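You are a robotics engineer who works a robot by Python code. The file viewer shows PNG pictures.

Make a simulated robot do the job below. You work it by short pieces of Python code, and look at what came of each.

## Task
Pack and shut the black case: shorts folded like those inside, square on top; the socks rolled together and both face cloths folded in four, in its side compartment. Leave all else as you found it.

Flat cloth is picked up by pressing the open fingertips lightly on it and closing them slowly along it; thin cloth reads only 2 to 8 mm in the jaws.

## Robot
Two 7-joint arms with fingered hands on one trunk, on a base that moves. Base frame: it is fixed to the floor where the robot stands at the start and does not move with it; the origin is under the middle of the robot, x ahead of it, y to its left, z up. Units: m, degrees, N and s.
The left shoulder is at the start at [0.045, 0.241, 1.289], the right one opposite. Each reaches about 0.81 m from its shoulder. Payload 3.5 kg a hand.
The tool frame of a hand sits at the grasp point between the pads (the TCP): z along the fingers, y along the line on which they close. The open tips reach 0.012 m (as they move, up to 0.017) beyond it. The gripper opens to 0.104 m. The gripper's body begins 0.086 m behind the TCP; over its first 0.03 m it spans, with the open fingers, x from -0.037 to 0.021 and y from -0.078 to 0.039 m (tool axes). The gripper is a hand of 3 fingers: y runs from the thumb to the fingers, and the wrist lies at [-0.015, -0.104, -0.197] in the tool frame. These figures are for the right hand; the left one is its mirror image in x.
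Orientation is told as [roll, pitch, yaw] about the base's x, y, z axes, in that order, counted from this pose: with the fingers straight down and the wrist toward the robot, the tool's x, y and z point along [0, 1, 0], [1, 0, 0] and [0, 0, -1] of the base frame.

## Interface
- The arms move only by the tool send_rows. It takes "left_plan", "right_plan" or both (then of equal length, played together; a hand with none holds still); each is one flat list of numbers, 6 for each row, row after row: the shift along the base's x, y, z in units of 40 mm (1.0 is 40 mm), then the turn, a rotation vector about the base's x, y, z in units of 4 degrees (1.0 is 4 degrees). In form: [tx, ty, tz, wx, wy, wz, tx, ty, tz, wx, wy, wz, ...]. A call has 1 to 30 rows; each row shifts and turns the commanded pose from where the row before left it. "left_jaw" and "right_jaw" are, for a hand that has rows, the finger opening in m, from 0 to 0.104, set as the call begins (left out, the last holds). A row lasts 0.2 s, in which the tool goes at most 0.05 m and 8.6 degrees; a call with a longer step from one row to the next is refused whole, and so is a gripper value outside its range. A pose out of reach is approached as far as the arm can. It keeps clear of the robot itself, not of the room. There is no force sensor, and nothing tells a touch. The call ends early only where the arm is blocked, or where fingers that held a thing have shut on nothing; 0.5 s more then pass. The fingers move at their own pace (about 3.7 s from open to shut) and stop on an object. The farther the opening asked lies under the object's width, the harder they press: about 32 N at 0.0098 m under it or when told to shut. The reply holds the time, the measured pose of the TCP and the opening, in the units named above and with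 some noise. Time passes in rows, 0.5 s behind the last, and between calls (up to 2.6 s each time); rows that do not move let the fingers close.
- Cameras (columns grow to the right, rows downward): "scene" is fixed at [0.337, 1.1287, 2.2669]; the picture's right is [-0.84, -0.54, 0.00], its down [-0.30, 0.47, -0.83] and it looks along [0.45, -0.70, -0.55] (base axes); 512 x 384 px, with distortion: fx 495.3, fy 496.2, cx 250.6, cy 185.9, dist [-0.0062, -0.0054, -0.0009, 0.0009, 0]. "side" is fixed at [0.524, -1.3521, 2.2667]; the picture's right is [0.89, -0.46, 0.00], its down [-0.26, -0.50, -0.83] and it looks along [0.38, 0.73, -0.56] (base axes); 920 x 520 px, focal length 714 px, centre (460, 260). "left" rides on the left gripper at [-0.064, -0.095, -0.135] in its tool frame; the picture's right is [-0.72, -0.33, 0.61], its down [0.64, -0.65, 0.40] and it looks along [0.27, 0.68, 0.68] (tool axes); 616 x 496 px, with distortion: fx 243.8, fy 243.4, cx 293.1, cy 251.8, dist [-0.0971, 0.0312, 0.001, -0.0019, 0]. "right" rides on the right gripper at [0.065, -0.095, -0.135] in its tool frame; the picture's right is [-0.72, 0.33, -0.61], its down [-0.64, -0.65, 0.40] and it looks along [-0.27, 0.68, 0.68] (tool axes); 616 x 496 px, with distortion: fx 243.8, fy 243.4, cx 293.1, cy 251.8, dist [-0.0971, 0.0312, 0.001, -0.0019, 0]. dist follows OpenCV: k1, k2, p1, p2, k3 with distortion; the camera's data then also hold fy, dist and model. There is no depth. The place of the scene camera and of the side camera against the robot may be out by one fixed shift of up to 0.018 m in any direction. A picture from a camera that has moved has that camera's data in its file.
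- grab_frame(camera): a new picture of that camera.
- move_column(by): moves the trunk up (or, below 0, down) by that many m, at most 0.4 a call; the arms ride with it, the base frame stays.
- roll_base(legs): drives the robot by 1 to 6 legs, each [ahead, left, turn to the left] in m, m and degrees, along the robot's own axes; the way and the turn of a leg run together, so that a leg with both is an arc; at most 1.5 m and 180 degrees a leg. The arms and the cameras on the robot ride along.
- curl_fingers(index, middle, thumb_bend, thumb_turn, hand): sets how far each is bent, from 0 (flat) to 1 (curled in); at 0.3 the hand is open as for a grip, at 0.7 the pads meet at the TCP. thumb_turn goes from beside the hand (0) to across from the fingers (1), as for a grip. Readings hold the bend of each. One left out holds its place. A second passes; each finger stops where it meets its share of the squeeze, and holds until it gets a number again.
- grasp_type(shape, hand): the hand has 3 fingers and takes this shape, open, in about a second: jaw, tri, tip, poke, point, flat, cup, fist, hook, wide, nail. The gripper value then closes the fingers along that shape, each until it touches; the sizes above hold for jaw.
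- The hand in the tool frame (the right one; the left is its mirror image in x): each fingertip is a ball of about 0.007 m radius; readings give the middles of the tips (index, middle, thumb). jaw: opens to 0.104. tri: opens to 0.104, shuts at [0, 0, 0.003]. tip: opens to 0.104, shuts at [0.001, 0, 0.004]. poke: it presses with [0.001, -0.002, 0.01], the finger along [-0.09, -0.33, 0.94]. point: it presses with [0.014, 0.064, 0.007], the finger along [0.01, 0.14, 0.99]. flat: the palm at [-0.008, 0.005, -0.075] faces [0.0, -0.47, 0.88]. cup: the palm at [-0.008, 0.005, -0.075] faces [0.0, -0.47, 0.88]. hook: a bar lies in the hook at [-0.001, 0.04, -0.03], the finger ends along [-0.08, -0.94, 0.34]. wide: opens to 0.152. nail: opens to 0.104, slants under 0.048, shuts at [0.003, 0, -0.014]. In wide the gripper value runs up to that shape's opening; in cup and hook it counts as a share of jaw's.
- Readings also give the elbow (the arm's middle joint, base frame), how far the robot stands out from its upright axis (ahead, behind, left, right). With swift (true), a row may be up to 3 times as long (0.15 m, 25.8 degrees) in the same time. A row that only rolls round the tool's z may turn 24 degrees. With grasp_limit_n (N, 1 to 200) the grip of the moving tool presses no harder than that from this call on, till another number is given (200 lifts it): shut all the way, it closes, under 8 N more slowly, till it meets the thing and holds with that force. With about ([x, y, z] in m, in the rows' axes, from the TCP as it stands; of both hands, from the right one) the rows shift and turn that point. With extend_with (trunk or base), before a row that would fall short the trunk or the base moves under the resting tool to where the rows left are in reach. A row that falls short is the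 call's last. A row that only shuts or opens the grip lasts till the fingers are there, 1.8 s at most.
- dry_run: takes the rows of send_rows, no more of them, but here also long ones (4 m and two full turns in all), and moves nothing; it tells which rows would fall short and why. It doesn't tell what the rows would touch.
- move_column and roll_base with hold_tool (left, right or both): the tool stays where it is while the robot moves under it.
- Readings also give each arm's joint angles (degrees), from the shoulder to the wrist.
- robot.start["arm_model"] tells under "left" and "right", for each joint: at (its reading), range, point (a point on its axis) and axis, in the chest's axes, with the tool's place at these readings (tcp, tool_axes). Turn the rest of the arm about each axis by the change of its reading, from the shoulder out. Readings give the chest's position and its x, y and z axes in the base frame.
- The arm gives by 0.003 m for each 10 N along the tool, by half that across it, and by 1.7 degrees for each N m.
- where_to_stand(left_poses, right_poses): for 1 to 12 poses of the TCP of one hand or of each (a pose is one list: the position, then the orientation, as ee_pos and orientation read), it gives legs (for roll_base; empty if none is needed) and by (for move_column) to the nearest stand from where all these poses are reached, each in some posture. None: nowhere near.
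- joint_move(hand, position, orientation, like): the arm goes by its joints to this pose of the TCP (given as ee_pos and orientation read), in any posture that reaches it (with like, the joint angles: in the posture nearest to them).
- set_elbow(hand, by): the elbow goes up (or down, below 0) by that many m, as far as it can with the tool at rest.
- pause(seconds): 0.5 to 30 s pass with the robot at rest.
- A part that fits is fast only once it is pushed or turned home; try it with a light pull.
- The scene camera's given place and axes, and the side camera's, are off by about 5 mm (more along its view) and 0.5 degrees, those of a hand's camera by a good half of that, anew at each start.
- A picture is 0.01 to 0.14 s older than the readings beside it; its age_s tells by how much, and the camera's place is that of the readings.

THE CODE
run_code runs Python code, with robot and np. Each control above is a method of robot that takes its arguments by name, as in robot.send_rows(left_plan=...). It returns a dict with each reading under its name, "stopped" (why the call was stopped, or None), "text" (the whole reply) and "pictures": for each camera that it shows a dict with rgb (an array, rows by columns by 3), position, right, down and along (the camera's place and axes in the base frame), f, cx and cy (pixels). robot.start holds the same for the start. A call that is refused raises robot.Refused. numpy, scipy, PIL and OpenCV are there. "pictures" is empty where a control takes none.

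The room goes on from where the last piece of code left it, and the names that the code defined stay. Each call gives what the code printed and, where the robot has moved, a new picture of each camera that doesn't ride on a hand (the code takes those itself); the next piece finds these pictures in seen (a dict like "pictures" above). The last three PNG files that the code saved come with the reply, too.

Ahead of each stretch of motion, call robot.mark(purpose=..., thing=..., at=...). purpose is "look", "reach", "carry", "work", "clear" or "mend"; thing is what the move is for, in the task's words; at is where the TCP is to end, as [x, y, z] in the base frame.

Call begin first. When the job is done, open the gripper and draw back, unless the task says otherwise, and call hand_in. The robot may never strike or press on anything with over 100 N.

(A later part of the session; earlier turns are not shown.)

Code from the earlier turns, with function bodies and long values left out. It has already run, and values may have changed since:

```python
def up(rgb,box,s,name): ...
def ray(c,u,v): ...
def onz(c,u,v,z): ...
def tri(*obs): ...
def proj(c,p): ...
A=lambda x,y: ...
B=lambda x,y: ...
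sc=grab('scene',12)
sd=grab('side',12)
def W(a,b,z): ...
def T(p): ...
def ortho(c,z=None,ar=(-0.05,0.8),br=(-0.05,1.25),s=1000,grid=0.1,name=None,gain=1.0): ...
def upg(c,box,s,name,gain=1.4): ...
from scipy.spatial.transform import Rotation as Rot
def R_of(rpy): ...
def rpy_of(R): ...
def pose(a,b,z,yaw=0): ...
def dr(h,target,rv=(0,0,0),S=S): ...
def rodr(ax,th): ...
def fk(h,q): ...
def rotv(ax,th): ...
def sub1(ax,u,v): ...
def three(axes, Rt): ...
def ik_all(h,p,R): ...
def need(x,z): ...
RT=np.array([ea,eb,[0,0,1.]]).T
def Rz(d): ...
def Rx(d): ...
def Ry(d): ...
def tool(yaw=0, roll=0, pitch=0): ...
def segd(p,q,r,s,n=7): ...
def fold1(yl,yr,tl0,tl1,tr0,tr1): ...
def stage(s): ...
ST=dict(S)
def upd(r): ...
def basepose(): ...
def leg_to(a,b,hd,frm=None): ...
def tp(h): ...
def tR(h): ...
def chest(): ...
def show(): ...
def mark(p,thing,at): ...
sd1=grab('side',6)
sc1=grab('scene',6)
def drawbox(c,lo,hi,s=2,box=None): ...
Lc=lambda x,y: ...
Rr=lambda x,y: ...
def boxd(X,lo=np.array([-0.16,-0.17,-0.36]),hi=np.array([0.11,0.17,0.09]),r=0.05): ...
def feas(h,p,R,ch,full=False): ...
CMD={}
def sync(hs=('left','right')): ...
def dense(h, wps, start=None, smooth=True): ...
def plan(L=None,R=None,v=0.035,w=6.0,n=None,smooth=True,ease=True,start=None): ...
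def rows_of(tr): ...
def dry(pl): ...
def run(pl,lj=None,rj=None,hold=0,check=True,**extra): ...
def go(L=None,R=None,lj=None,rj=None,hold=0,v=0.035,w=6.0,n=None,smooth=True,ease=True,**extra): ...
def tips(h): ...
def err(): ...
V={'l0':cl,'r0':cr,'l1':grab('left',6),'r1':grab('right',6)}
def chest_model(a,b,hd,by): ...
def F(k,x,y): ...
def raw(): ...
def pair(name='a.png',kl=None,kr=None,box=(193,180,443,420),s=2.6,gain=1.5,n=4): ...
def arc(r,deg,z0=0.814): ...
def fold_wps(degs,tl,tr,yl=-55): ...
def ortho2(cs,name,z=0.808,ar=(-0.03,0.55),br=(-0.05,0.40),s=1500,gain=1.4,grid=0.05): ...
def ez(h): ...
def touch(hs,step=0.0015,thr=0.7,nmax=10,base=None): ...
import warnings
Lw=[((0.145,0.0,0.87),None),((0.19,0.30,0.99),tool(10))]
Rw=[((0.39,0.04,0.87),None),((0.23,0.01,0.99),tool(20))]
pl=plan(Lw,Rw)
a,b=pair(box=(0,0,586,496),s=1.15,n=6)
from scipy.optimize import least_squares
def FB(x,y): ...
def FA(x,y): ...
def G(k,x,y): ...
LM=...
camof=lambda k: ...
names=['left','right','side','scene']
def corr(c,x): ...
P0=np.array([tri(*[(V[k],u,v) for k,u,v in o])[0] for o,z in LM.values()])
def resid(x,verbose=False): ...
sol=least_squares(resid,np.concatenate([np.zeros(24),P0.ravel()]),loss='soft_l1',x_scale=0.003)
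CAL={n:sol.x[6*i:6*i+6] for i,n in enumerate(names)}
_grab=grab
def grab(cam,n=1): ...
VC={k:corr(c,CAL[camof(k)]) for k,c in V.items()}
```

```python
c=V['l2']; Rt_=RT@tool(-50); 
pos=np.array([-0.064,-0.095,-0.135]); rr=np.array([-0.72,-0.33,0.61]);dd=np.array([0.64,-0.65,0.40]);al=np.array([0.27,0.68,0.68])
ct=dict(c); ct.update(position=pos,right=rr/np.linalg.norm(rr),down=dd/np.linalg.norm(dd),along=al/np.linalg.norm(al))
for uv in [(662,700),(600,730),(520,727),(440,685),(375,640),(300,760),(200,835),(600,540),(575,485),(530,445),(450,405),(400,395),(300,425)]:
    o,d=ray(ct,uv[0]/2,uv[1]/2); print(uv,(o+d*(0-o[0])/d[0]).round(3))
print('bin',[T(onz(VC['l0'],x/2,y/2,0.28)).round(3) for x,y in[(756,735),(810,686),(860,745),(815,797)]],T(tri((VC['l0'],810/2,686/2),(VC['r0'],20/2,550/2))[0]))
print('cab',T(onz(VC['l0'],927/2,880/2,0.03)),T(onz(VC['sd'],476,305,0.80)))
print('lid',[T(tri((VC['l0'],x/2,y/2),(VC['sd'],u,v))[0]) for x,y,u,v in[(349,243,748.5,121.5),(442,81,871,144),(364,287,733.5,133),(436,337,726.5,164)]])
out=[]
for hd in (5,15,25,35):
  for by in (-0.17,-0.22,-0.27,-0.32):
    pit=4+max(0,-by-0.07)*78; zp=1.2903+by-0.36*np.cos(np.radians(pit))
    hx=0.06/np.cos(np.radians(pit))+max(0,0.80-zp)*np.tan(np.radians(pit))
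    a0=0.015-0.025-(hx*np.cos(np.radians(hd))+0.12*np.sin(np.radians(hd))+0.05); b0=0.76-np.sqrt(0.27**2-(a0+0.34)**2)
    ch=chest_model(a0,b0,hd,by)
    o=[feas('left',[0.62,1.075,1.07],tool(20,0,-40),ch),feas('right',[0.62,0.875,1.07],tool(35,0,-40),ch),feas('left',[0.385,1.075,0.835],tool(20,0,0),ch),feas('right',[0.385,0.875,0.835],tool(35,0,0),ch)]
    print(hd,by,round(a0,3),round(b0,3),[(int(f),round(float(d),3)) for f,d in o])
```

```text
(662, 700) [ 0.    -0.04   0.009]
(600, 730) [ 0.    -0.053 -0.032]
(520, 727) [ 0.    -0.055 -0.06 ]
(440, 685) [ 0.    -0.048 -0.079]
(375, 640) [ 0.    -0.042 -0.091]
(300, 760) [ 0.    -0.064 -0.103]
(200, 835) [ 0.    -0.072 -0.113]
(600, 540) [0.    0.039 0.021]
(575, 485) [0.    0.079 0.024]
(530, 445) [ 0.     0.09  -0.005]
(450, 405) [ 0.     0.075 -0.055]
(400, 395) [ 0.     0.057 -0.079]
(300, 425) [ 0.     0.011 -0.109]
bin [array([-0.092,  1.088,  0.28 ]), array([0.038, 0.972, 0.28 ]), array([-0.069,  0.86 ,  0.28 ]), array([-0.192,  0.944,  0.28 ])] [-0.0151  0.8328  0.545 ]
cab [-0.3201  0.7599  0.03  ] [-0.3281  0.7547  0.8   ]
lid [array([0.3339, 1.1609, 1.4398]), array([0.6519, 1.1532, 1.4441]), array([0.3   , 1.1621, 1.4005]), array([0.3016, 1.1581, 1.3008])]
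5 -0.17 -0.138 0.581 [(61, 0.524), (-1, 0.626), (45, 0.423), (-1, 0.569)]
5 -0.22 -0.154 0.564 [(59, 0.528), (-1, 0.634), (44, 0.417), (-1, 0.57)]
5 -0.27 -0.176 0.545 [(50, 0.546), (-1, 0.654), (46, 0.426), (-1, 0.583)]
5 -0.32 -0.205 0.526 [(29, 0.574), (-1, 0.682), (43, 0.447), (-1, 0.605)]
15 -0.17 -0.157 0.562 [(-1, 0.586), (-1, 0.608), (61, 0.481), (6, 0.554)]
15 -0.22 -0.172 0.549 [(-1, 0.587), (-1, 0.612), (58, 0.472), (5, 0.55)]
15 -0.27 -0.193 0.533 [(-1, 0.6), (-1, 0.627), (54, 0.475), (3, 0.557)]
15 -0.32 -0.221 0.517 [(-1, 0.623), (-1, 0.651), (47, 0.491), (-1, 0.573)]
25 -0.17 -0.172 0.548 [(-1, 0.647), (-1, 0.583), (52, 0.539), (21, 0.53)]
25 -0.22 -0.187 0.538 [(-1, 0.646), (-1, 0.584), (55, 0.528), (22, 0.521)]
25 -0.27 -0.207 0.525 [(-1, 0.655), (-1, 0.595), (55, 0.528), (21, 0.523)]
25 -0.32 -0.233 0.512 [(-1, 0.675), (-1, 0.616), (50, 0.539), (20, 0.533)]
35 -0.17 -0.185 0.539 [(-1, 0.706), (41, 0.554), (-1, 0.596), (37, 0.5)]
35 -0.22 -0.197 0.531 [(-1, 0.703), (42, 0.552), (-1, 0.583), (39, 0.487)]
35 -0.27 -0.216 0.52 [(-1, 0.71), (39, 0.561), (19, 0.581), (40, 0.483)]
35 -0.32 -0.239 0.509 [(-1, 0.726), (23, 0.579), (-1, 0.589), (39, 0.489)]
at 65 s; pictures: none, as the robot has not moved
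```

```python
def torob(p,bp=(-0.263,0.307,40.0)): return Rz(-bp[2])@(T(p)-[bp[0],bp[1],0])
for z in (0.12,0.16,0.2):
    print(z,'rim',[np.hypot(*torob(onz(VC['l2'],x/2,y/2,z))[:2]).round(3) for x,y in[(953,540),(1000,640),(1100,700),(1230,742)]],'anch',[torob(onz(VC['l2'],x/2,y/2,z+.01)).round(3) for x,y in[(1010,458),(1132,645)]])
for z in (0.74,0.76,0.78):
    print(z,[torob(onz(VC['l2'],x/2,y/2,z)).round(3) for x,y in[(995,122),(1092,197),(1110,205)]])
upg(corr(sd1,CAL['side']),(350,340,520,520),6,'a.png',1.4)
s1=corr(sd1,CAL['side']); s2=corr(sc1,CAL['scene'])
upg(s2,(170,270,310,384),8,'b.png',1.6)
```

```text
0.12 rim [np.float64(0.237), np.float64(0.23), np.float64(0.221), np.float64(0.225)] anch [array([ 0.017, -0.214,  0.13 ]), array([0.126, 0.065, 0.13 ])]
0.16 rim [np.float64(0.235), np.float64(0.236), np.float64(0.228), np.float64(0.229)] anch [array([ 0.033, -0.199,  0.17 ]), array([0.137, 0.067, 0.17 ])]
0.2 rim [np.float64(0.234), np.float64(0.242), np.float64(0.235), np.float64(0.234)] anch [array([ 0.049, -0.185,  0.21 ]), array([0.148, 0.069, 0.21 ])]
0.74 [array([ 0.077, -0.177,  0.74 ]), array([ 0.117, -0.08 ,  0.74 ]), array([ 0.12 , -0.068,  0.74 ])]
0.76 [array([ 0.098, -0.156,  0.76 ]), array([ 0.136, -0.066,  0.76 ]), array([ 0.138, -0.055,  0.76 ])]
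0.78 [array([ 0.119, -0.134,  0.78 ]), array([ 0.154, -0.052,  0.78 ]), array([ 0.156, -0.042,  0.78 ])]
at 65 s; pictures: a.png, b.png
```

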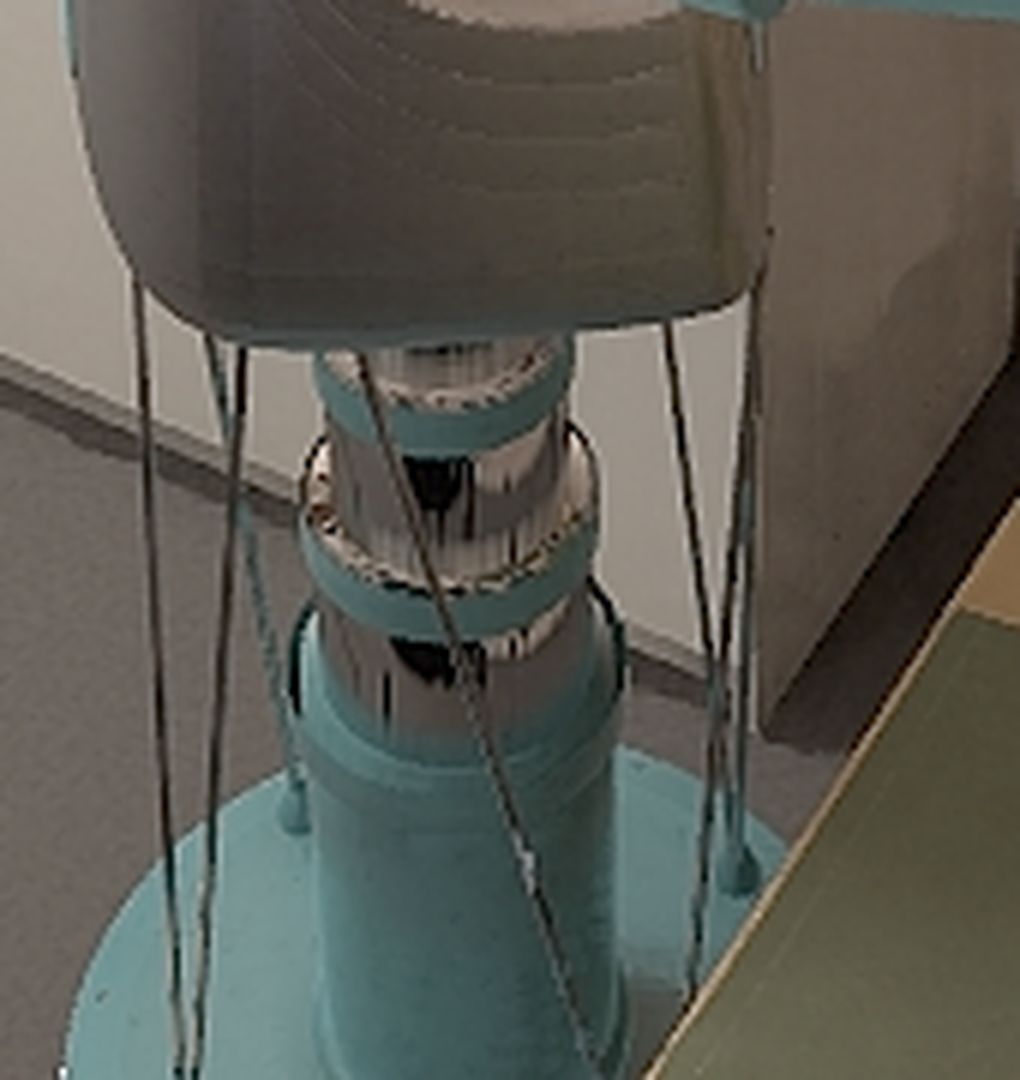

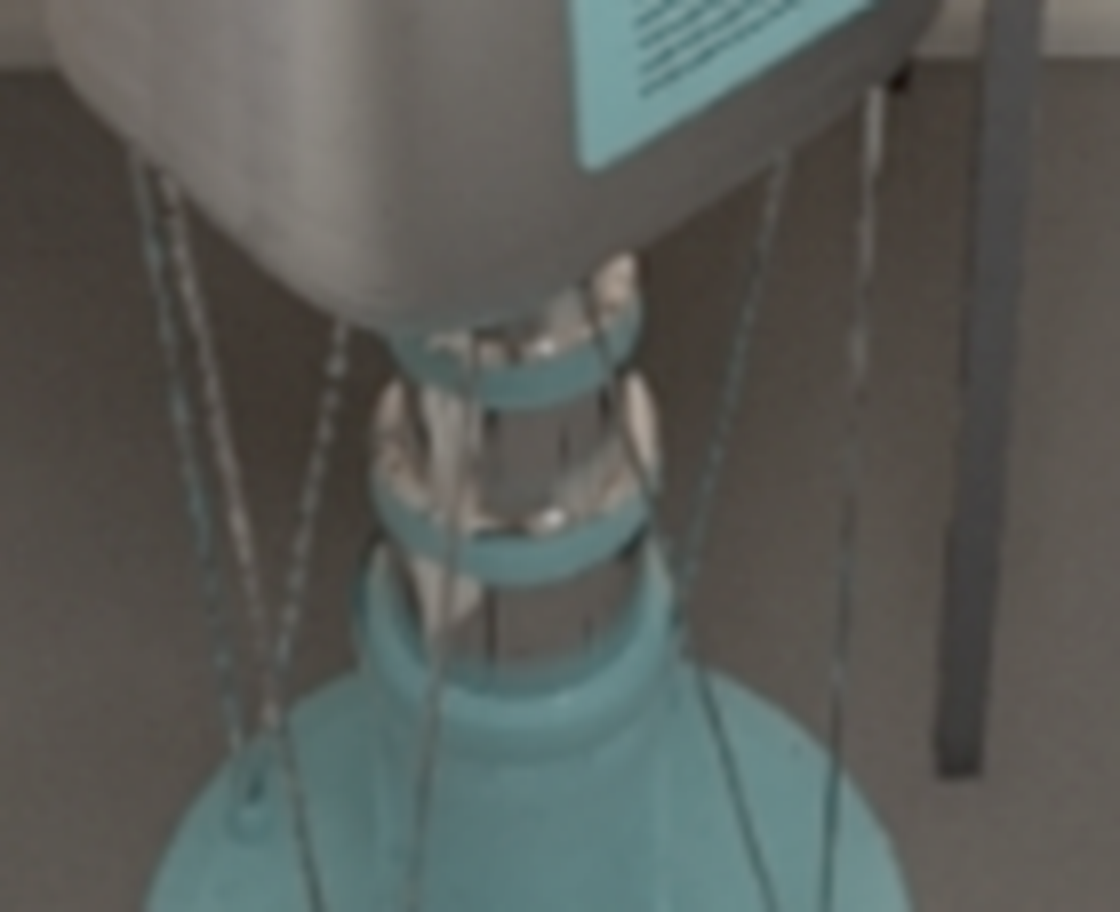

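```python
def maxa(h,b,z,R,ch):
    best=None
    for a in np.arange(0.5,0.72,0.005):
        f,d=feas(h,[a,b,z],R,ch)
        if f>3 and d<0.583: best=a
    return None if best is None else round(best,3)
for hd,by,a0 in ((14,-0.17,-0.147),(17,-0.17,-0.152),(20,-0.17,-0.157),(17,-0.21,-0.163)):
    b0=0.755-np.sqrt(0.265**2-(a0+0.328)**2); ch=chest_model(a0,b0,hd,by); print(hd,by,a0,round(b0,3))
    for pit in (-30,-45,-60):
        print('  ',pit,'L',[maxa('left',1.07,1.06,tool(y,0,pit),ch) for y in (10,20,30)],'R',[maxa('right',0.87,1.06,tool(y,0,pit),ch) for y in (20,30,40)])
    print('   end L',[(y,int(feas('left',[0.39,1.07,0.835],tool(y,0,0),ch)[0])) for y in (10,20,30,45)],'R',[(y,int(feas('right',[0.39,0.87,0.835],tool(y,0,0),ch)[0])) for y in (20,30,40,50)])
```

```text
14 -0.17 -0.147 0.561
   -30 L [np.float64(0.6), np.float64(0.61), np.float64(0.605)] R [np.float64(0.53), np.float64(0.56), np.float64(0.565)]
   -45 L [np.float64(0.63), np.float64(0.635), np.float64(0.635)] R [np.float64(0.575), np.float64(0.6), np.float64(0.6)]
   -60 L [np.float64(0.64), np.float64(0.645), np.float64(0.64)] R [np.float64(0.585), np.float64(0.61), np.float64(0.61)]
   end L [(10, 62), (20, 60), (30, 55), (45, 48)] R [(20, 0), (30, 4), (40, 7), (50, 9)]
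17 -0.17 -0.152 0.557
   -30 L [np.float64(0.58), np.float64(0.59), np.float64(0.585)] R [np.float64(0.55), np.float64(0.57), np.float64(0.575)]
   -45 L [np.float64(0.61), np.float64(0.615), np.float64(0.615)] R [np.float64(0.59), np.float64(0.61), np.float64(0.61)]
   -60 L [np.float64(0.62), np.float64(0.625), np.float64(0.625)] R [np.float64(0.6), np.float64(0.62), np.float64(0.62)]
   end L [(10, 63), (20, 60), (30, 57), (45, 50)] R [(20, 4), (30, 8), (40, 11), (50, 13)]
20 -0.17 -0.157 0.553
   -30 L [np.float64(0.56), np.float64(0.57), np.float64(0.57)] R [np.float64(0.565), np.float64(0.58), np.float64(0.585)]
   -45 L [np.float64(0.59), np.float64(0.595), np.float64(0.595)] R [np.float64(0.605), np.float64(0.62), np.float64(0.62)]
   -60 L [np.float64(0.6), np.float64(0.605), np.float64(0.605)] R [np.float64(0.615), np.float64(0.63), np.float64(0.63)]
   end L [(10, 64), (20, 60), (30, 58), (45, 50)] R [(20, 9), (30, 13), (40, 16), (50, 18)]
17 -0.21 -0.163 0.548
   -30 L [np.float64(0.58), np.float64(0.585), np.float64(0.585)] R [np.float64(0.54), np.float64(0.565), np.float64(0.57)]
   -45 L [np.float64(0.615), np.float64(0.62), np.float64(0.62)] R [np.float64(0.59), np.float64(0.61), np.float64(0.61)]
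   -60 L [np.float64(0.625), np.float64(0.635), np.float64(0.63)] R [np.float64(0.605), np.float64(0.625), np.float64(0.625)]
   end L [(10, 60), (20, 58), (30, 53), (45, 47)] R [(20, 5), (30, 9), (40, 11), (50, 13)]
at 65 s; pictures: none, as the robot has not moved
```

```python
mark('reach','shorts',(0.226,0.238,0.814))
RL=tool(0,0,-1); RR=tool(8,0,-1)
Lw=[((0.226,0.238,0.86),RL),((0.226,0.238,0.817),RL)]; Rw=[((0.226,0.055,0.86),RR),((0.226,0.055,0.817),RR)]
pl=plan(Lw,Rw,v=[0.03,0.012]); print(len(pl['left'][0]),dry(pl)); run(pl); err()
touch(['left','right'],step=0.0015,thr=1.3); err(); a,b=pair(box=(100,100,586,496),s=1.35); show()
```

```text
12 every row is in reach
left meas-cmd mm [ 0.2  2.2 -0.6] rot [-0.1 -0.   0. ] open 0.0597 bend [0.47, 0.47, 0.47, 1.0] tips [[0.2632, 0.2338, 0.813], [0.2628, 0.2516, 0.813], [0.1878, 0.2404, 0.8124]]
right meas-cmd mm [-0.5  2.5  0.1] rot [0.5 0.2 0.3] open 0.0597 bend [0.47, 0.47, 0.47, 1.0] tips [[0.2608, 0.0692, 0.8133], [0.2636, 0.0517, 0.8132], [0.1877, 0.0518, 0.8123]]
  left cmd 0.8155 give 0.6 lowtip [0.8121 0.8122 0.8115]
  right cmd 0.8155 give 0.8 lowtip [0.8126 0.8125 0.8116]
  left cmd 0.814 give 2.2 lowtip [0.8122 0.8123 0.8106]
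  right cmd 0.814 give 1.5 lowtip [0.8118 0.8117 0.8108]
left meas-cmd mm [0.3 2.  1.6] rot [-0.1 -0.1  0. ] open 0.0624 bend [0.47, 0.47, 0.45, 1.0] tips [[0.2633, 0.2336, 0.8122], [0.263, 0.2514, 0.8123], [0.1881, 0.2407, 0.8106]]
right meas-cmd mm [-0.8  2.5  1.6] rot [0.5 0.2 0.3] open 0.0591 bend [0.47, 0.47, 0.49, 1.0] tips [[0.2606, 0.0693, 0.8118], [0.2633, 0.0517, 0.8117], [0.1874, 0.0518, 0.8108]]
t 69.2 base [-0.268 -0.038 35.908] chest [-0.2113  0.0033  1.1215] pitch 11.8 travel [-0.216, 0.538]
left [0.2263 0.24   0.8156] rpy [-0.1 -1.1  0. ] open 0.0624 bend [0.47, 0.47, 0.45, 1.0] q [87.6, 11.1, -91.2, 84.3, 49.3, -56.3, 47.7] elbow [-0.1158  0.4047  1.043 ]
right [0.2252 0.0575 0.8156] rpy [ 0.5 -0.9  8.3] open 0.0591 bend [0.47, 0.47, 0.49, 1.0] q [83.0, 48.9, -93.5, 131.6, -146.6, 98.6, -69.6] elbow [ 0.2362 -0.2278  1.045 ]
at 69 s; pictures: scene, side, a.png
```

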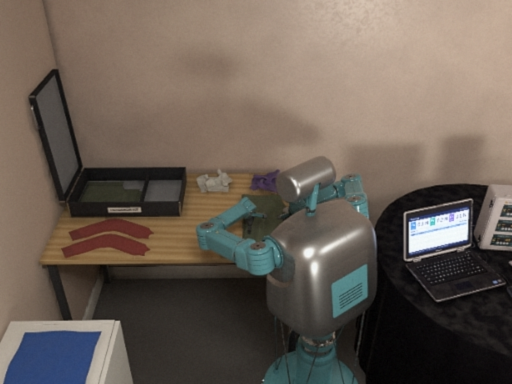

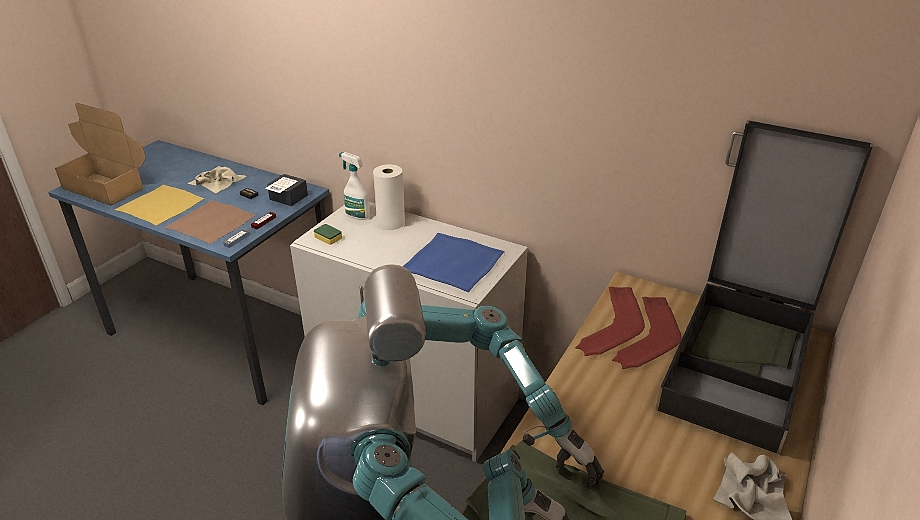

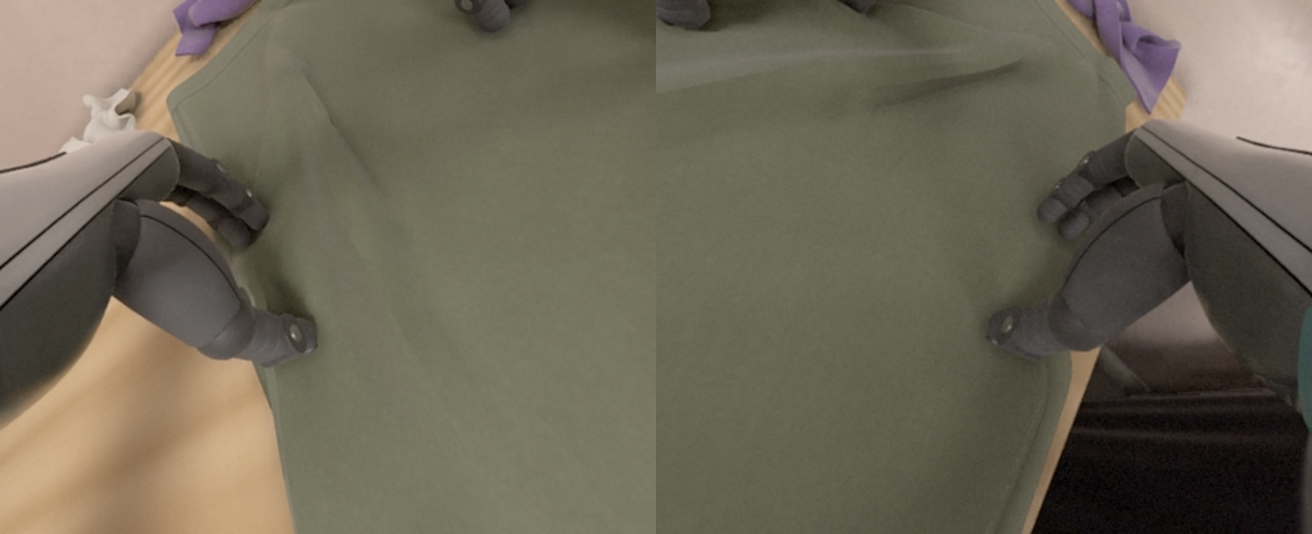

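```python
go([(CMD['left'][0]-[0,0,0.0004],None)],[(CMD['right'][0]-[0,0,0.0008],None)],n=2,ease=False,lj=0.0,rj=0.0,hold=11,check=False); err()
a,b=pair('b.png',box=(100,100,586,496),s=1.35)
mark('carry','shorts',(0.385,1.07,0.85))
go([((0.226,0.241,0.87),None)],[((0.226,0.051,0.87),None)],v=0.015); err()
a,b=pair('a.png',box=(100,100,586,496),s=1.35)
sd2=grab('side',4); upg(sd2,(460,400,740,520),4.5,'c.png',1.5)
```

```text
left meas-cmd mm [0.  1.2 2.6] rot [-0.2 -0.1 -0.1] open 0.0 bend [0.71, 0.71, 0.64, 1.0] tips [[0.2272, 0.2334, 0.8122], [0.2283, 0.25, 0.8128], [0.2081, 0.2399, 0.8129]]
right meas-cmd mm [-0.7  2.6  3.3] rot [0.5 0.1 0.3] open 0.0 bend [0.71, 0.71, 0.62, 1.0] tips [[0.2249, 0.0635, 0.8131], [0.228, 0.0462, 0.8116], [0.2063, 0.0557, 0.8134]]
left meas-cmd mm [-0.3  1.9 -1.1] rot [-0.2 -0.   0. ] open 0.0 bend [0.71, 0.71, 0.64, 1.0] tips [[0.2268, 0.2371, 0.8649], [0.2279, 0.2537, 0.8655], [0.2086, 0.2437, 0.8661]]
right meas-cmd mm [-0.9  2.3  0.2] rot [0.5 0.2 0.3] open 0.0 bend [0.71, 0.71, 0.62, 1.0] tips [[0.2247, 0.0592, 0.8668], [0.228, 0.0422, 0.8647], [0.2077, 0.0514, 0.8665]]
at 76 s; pictures: scene, side, b.png, a.png, c.png
```

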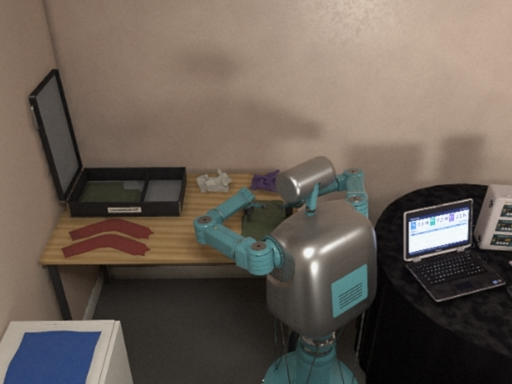

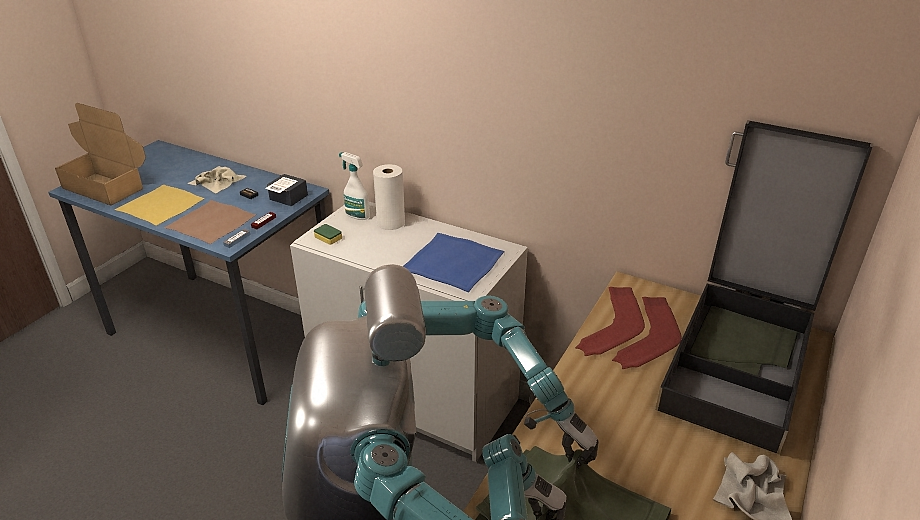

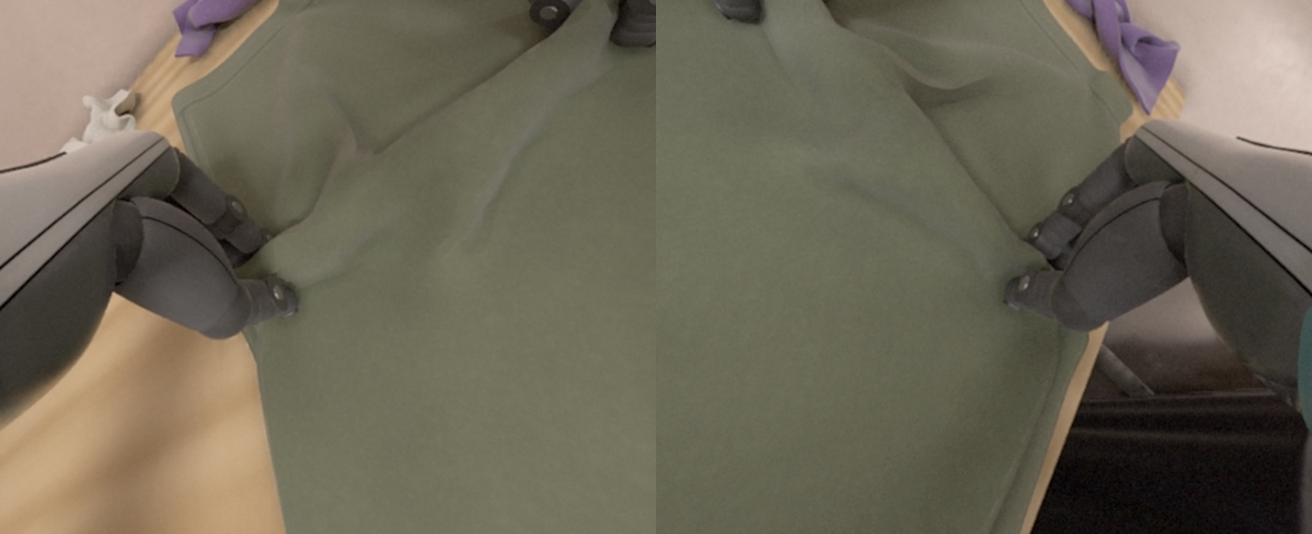

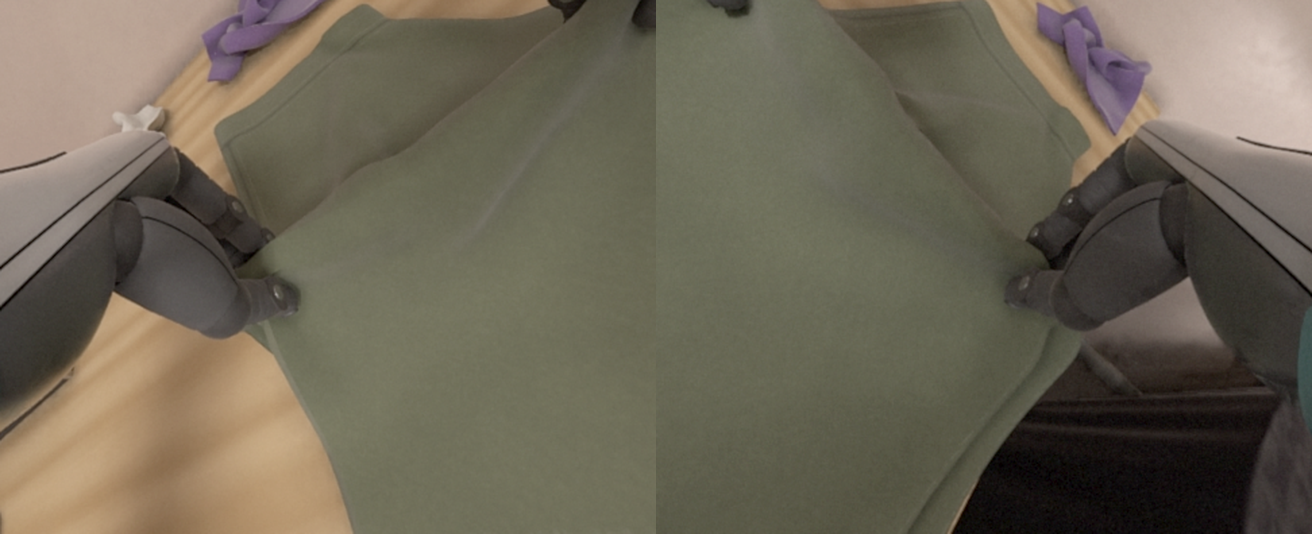

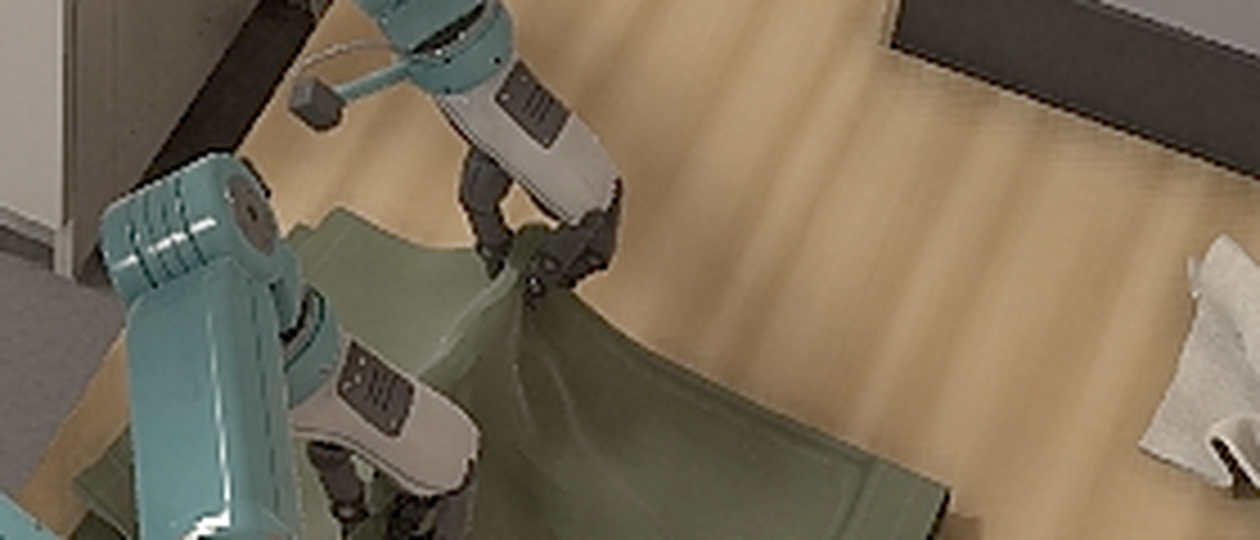

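```python
def rel2tab(x,y,bp=None):
    a0,b0,h0=basepose() if bp is None else bp; v=Rz(h0)@np.array([x,y,0]); return a0+v[0],b0+v[1]
pl_=rel2tab(0.60,0.20); pr_=rel2tab(0.60-0.192*np.sin(np.radians(17)),0.20-0.192*np.cos(np.radians(17)))
print(pl_,pr_,np.hypot(pl_[0]-pr_[0],pl_[1]-pr_[1]))
Lw=[((0.21,0.285,1.02),tool(10,0,-12)),((*pl_,1.17),tool(36,0,-40))]
Rw=[((0.222,0.094,1.02),tool(18,0,-12)),((*pr_,1.17),tool(46,0,-40))]
pl=plan(Lw,Rw,v=0.028); d=np.linalg.norm(pl['left'][0]-pl['right'][0],axis=1); print(len(d),d.min(),d.max(),dry(pl))
run(pl); show(); a,b=pair('a.png',box=(0,0,586,496),s=1.15)
sd2=grab('side',4); upg(sd2,(460,260,740,520),4,'b.png',1.5); sc2=grab('scene',8); upg(sc2,(130,120,320,280),6,'c.png',1.5)
```

```text
(np.float64(0.10053864171385968), np.float64(0.4760307203022414)) (np.float64(0.16275616129590587), np.float64(0.2943910212905504)) 0.19200000000000003
20 0.19 0.192 every row is in reach
t 80.5 base [-0.268 -0.038 35.908] chest [-0.2104  0.0037  1.1213] pitch 11.9 travel [-0.216, 0.538]
left [0.1008 0.4787 1.1684] rpy [ -0.2 -40.1  36.1] open 0.0 bend [0.71, 0.71, 0.64, 1.0] q [112.6, 52.4, -74.3, 121.8, 36.4, -78.1, 69.8] elbow [-0.3028  0.5078  1.163 ]
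right [0.1623 0.2978 1.1692] rpy [  0.3 -39.9  46.3] open 0.0 bend [0.7, 0.71, 0.64, 1.0] q [127.6, 19.2, -87.6, 116.3, -140.4, 86.4, -89.4] elbow [ 0.2026 -0.0846  1.246 ]
at 82 s; pictures: scene, side, a.png, b.png, c.png
```

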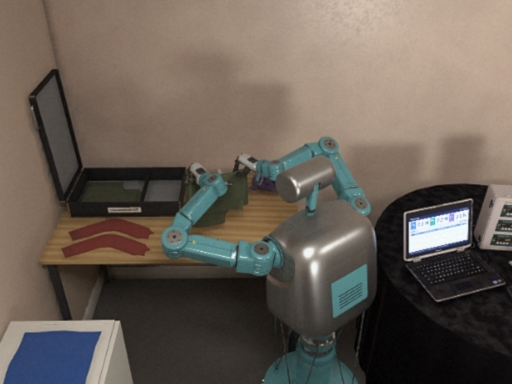

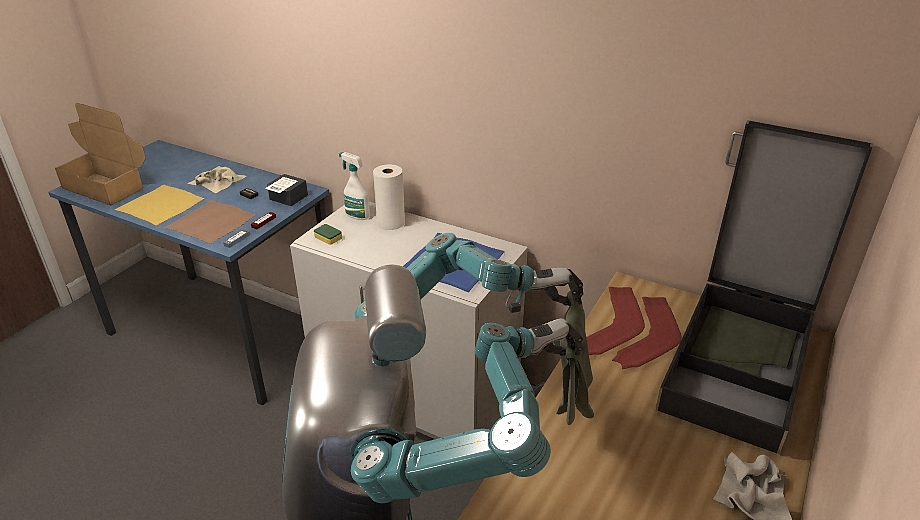

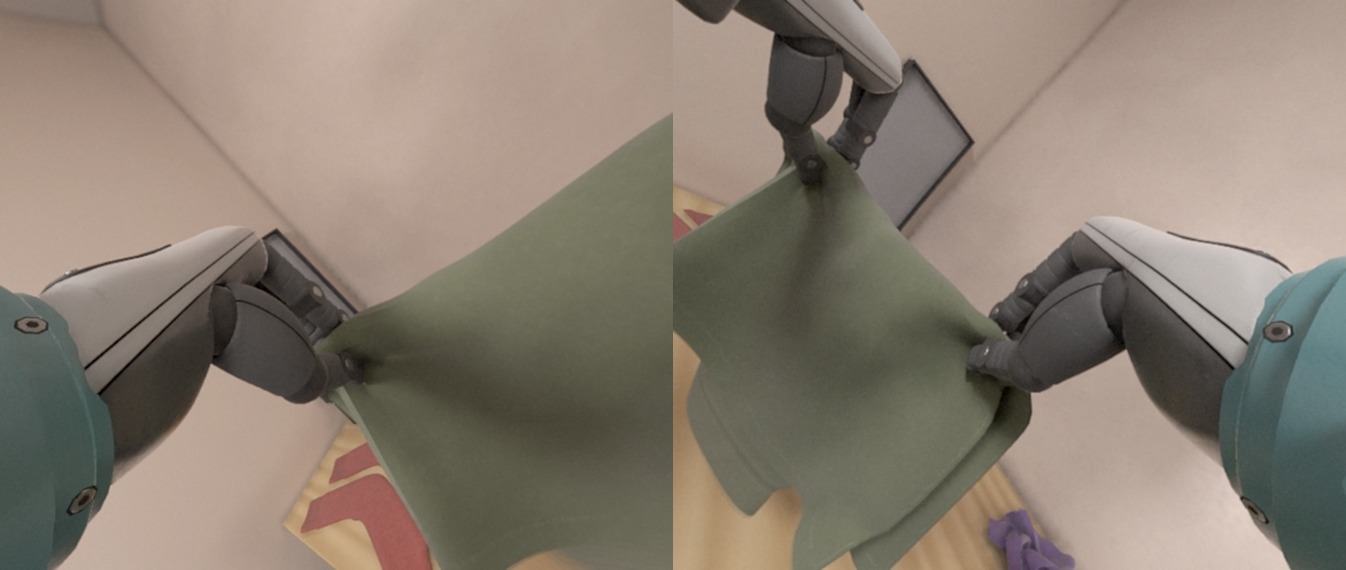

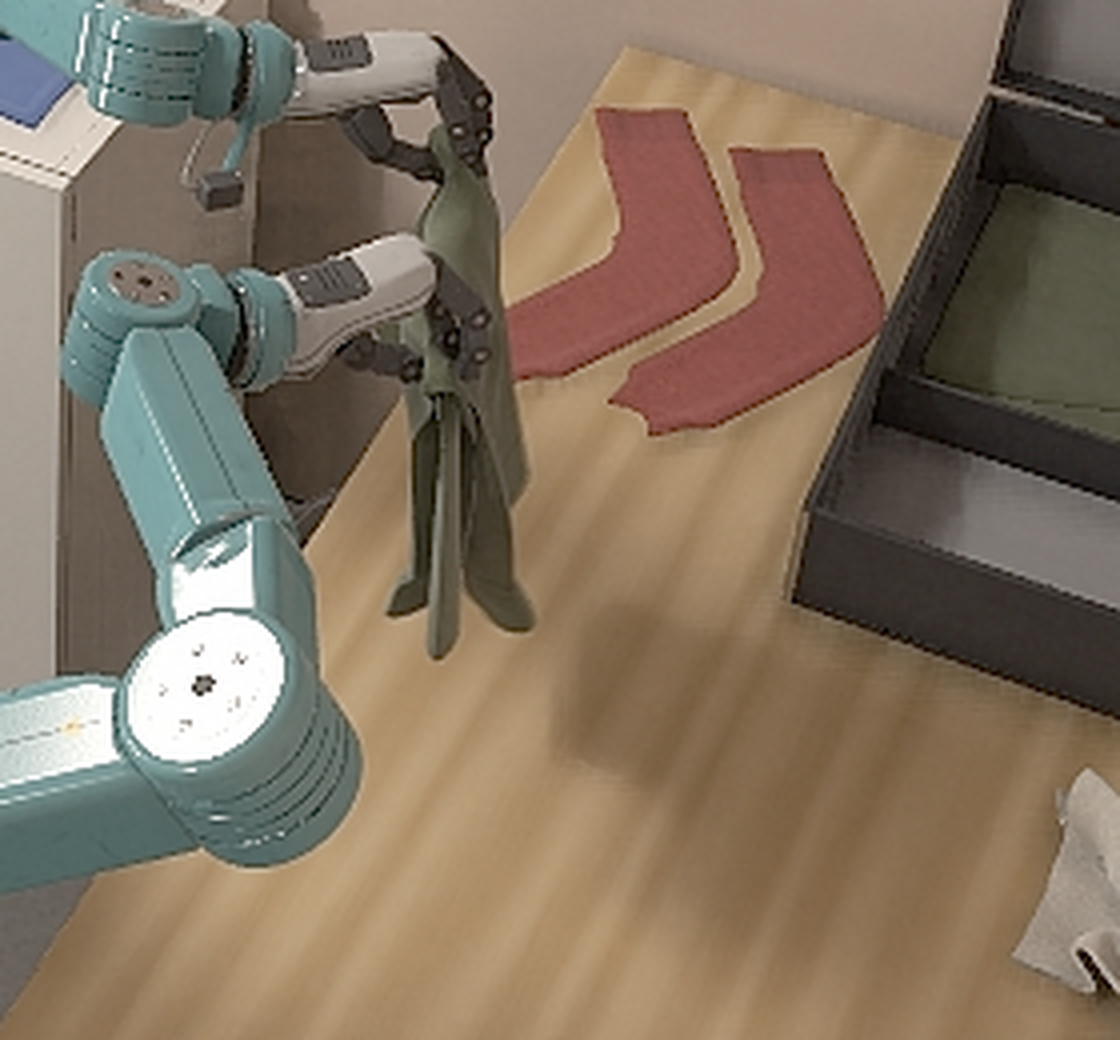

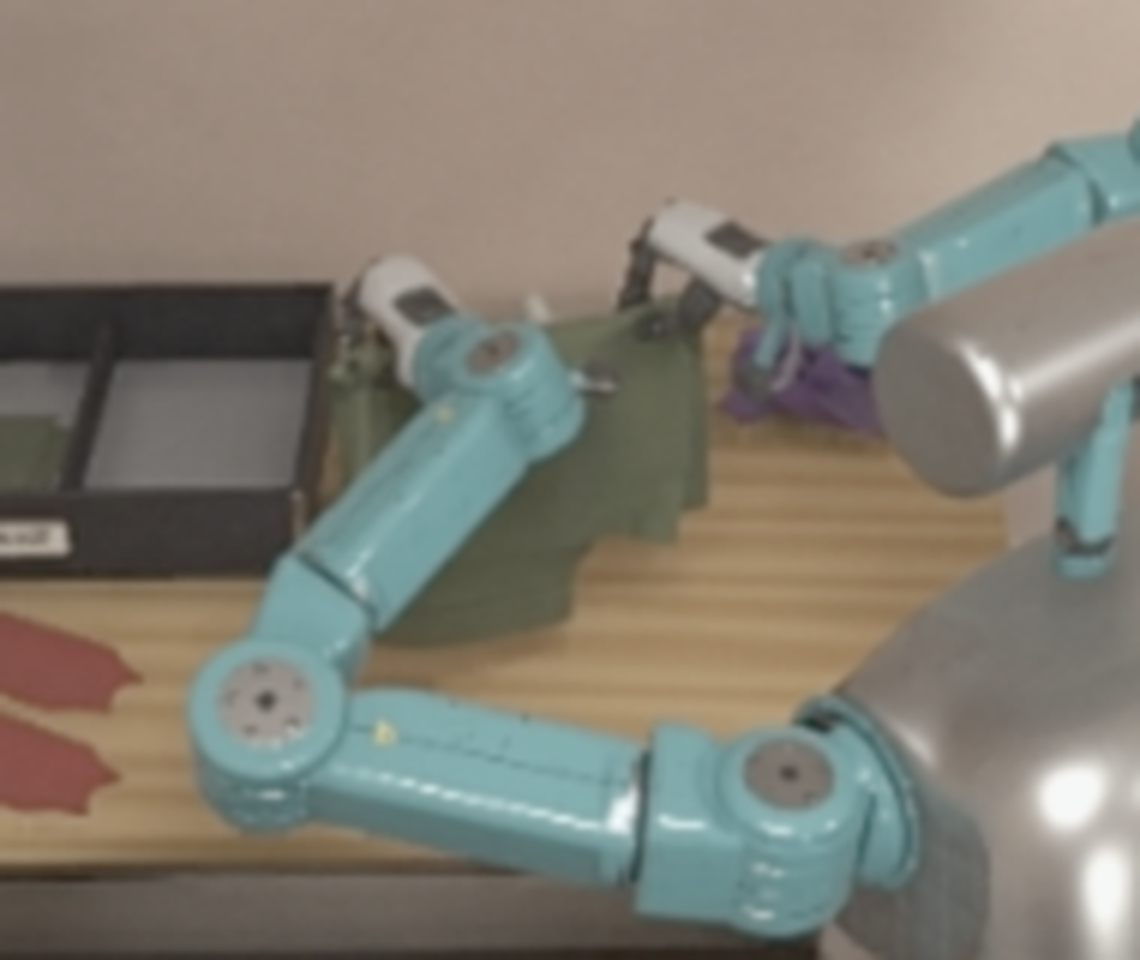

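```python
t0=ST['clock']; r=upd(robot.roll_base(legs=[leg_to(-0.185,0.525,17)])); sync(); show()
sd2=grab('side',4); sc2=grab('scene',8); upg(sd2,(400,150,880,520),2.7,'b.png',1.4); upg(sc2,(0,60,300,384),3.2,'c.png',1.5)
a,b=pair('a.png',box=(0,0,586,496),s=1.15)
```

```text
t 88.3 base [-0.184  0.524 16.808] chest [-0.114   0.5421  1.1215] pitch 11.8 travel [-0.215, 0.539]
left [0.3332 0.8914 1.1689] rpy [ -0.1 -40.1  17.2] open 0.0 bend [0.71, 0.71, 0.64, 1.0] q [112.7, 52.4, -74.3, 121.8, 36.6, -78.1, 69.6] elbow [-0.0385  1.0491  1.164 ]
right [0.3336 0.7003 1.1697] rpy [  0.3 -39.9  27.5] open 0.0 bend [0.7, 0.71, 0.64, 1.0] q [127.6, 19.3, -87.6, 116.3, -140.3, 86.4, -89.5] elbow [0.249  0.3261 1.246 ]
at 89 s; pictures: scene, side, b.png, c.png, a.png
```

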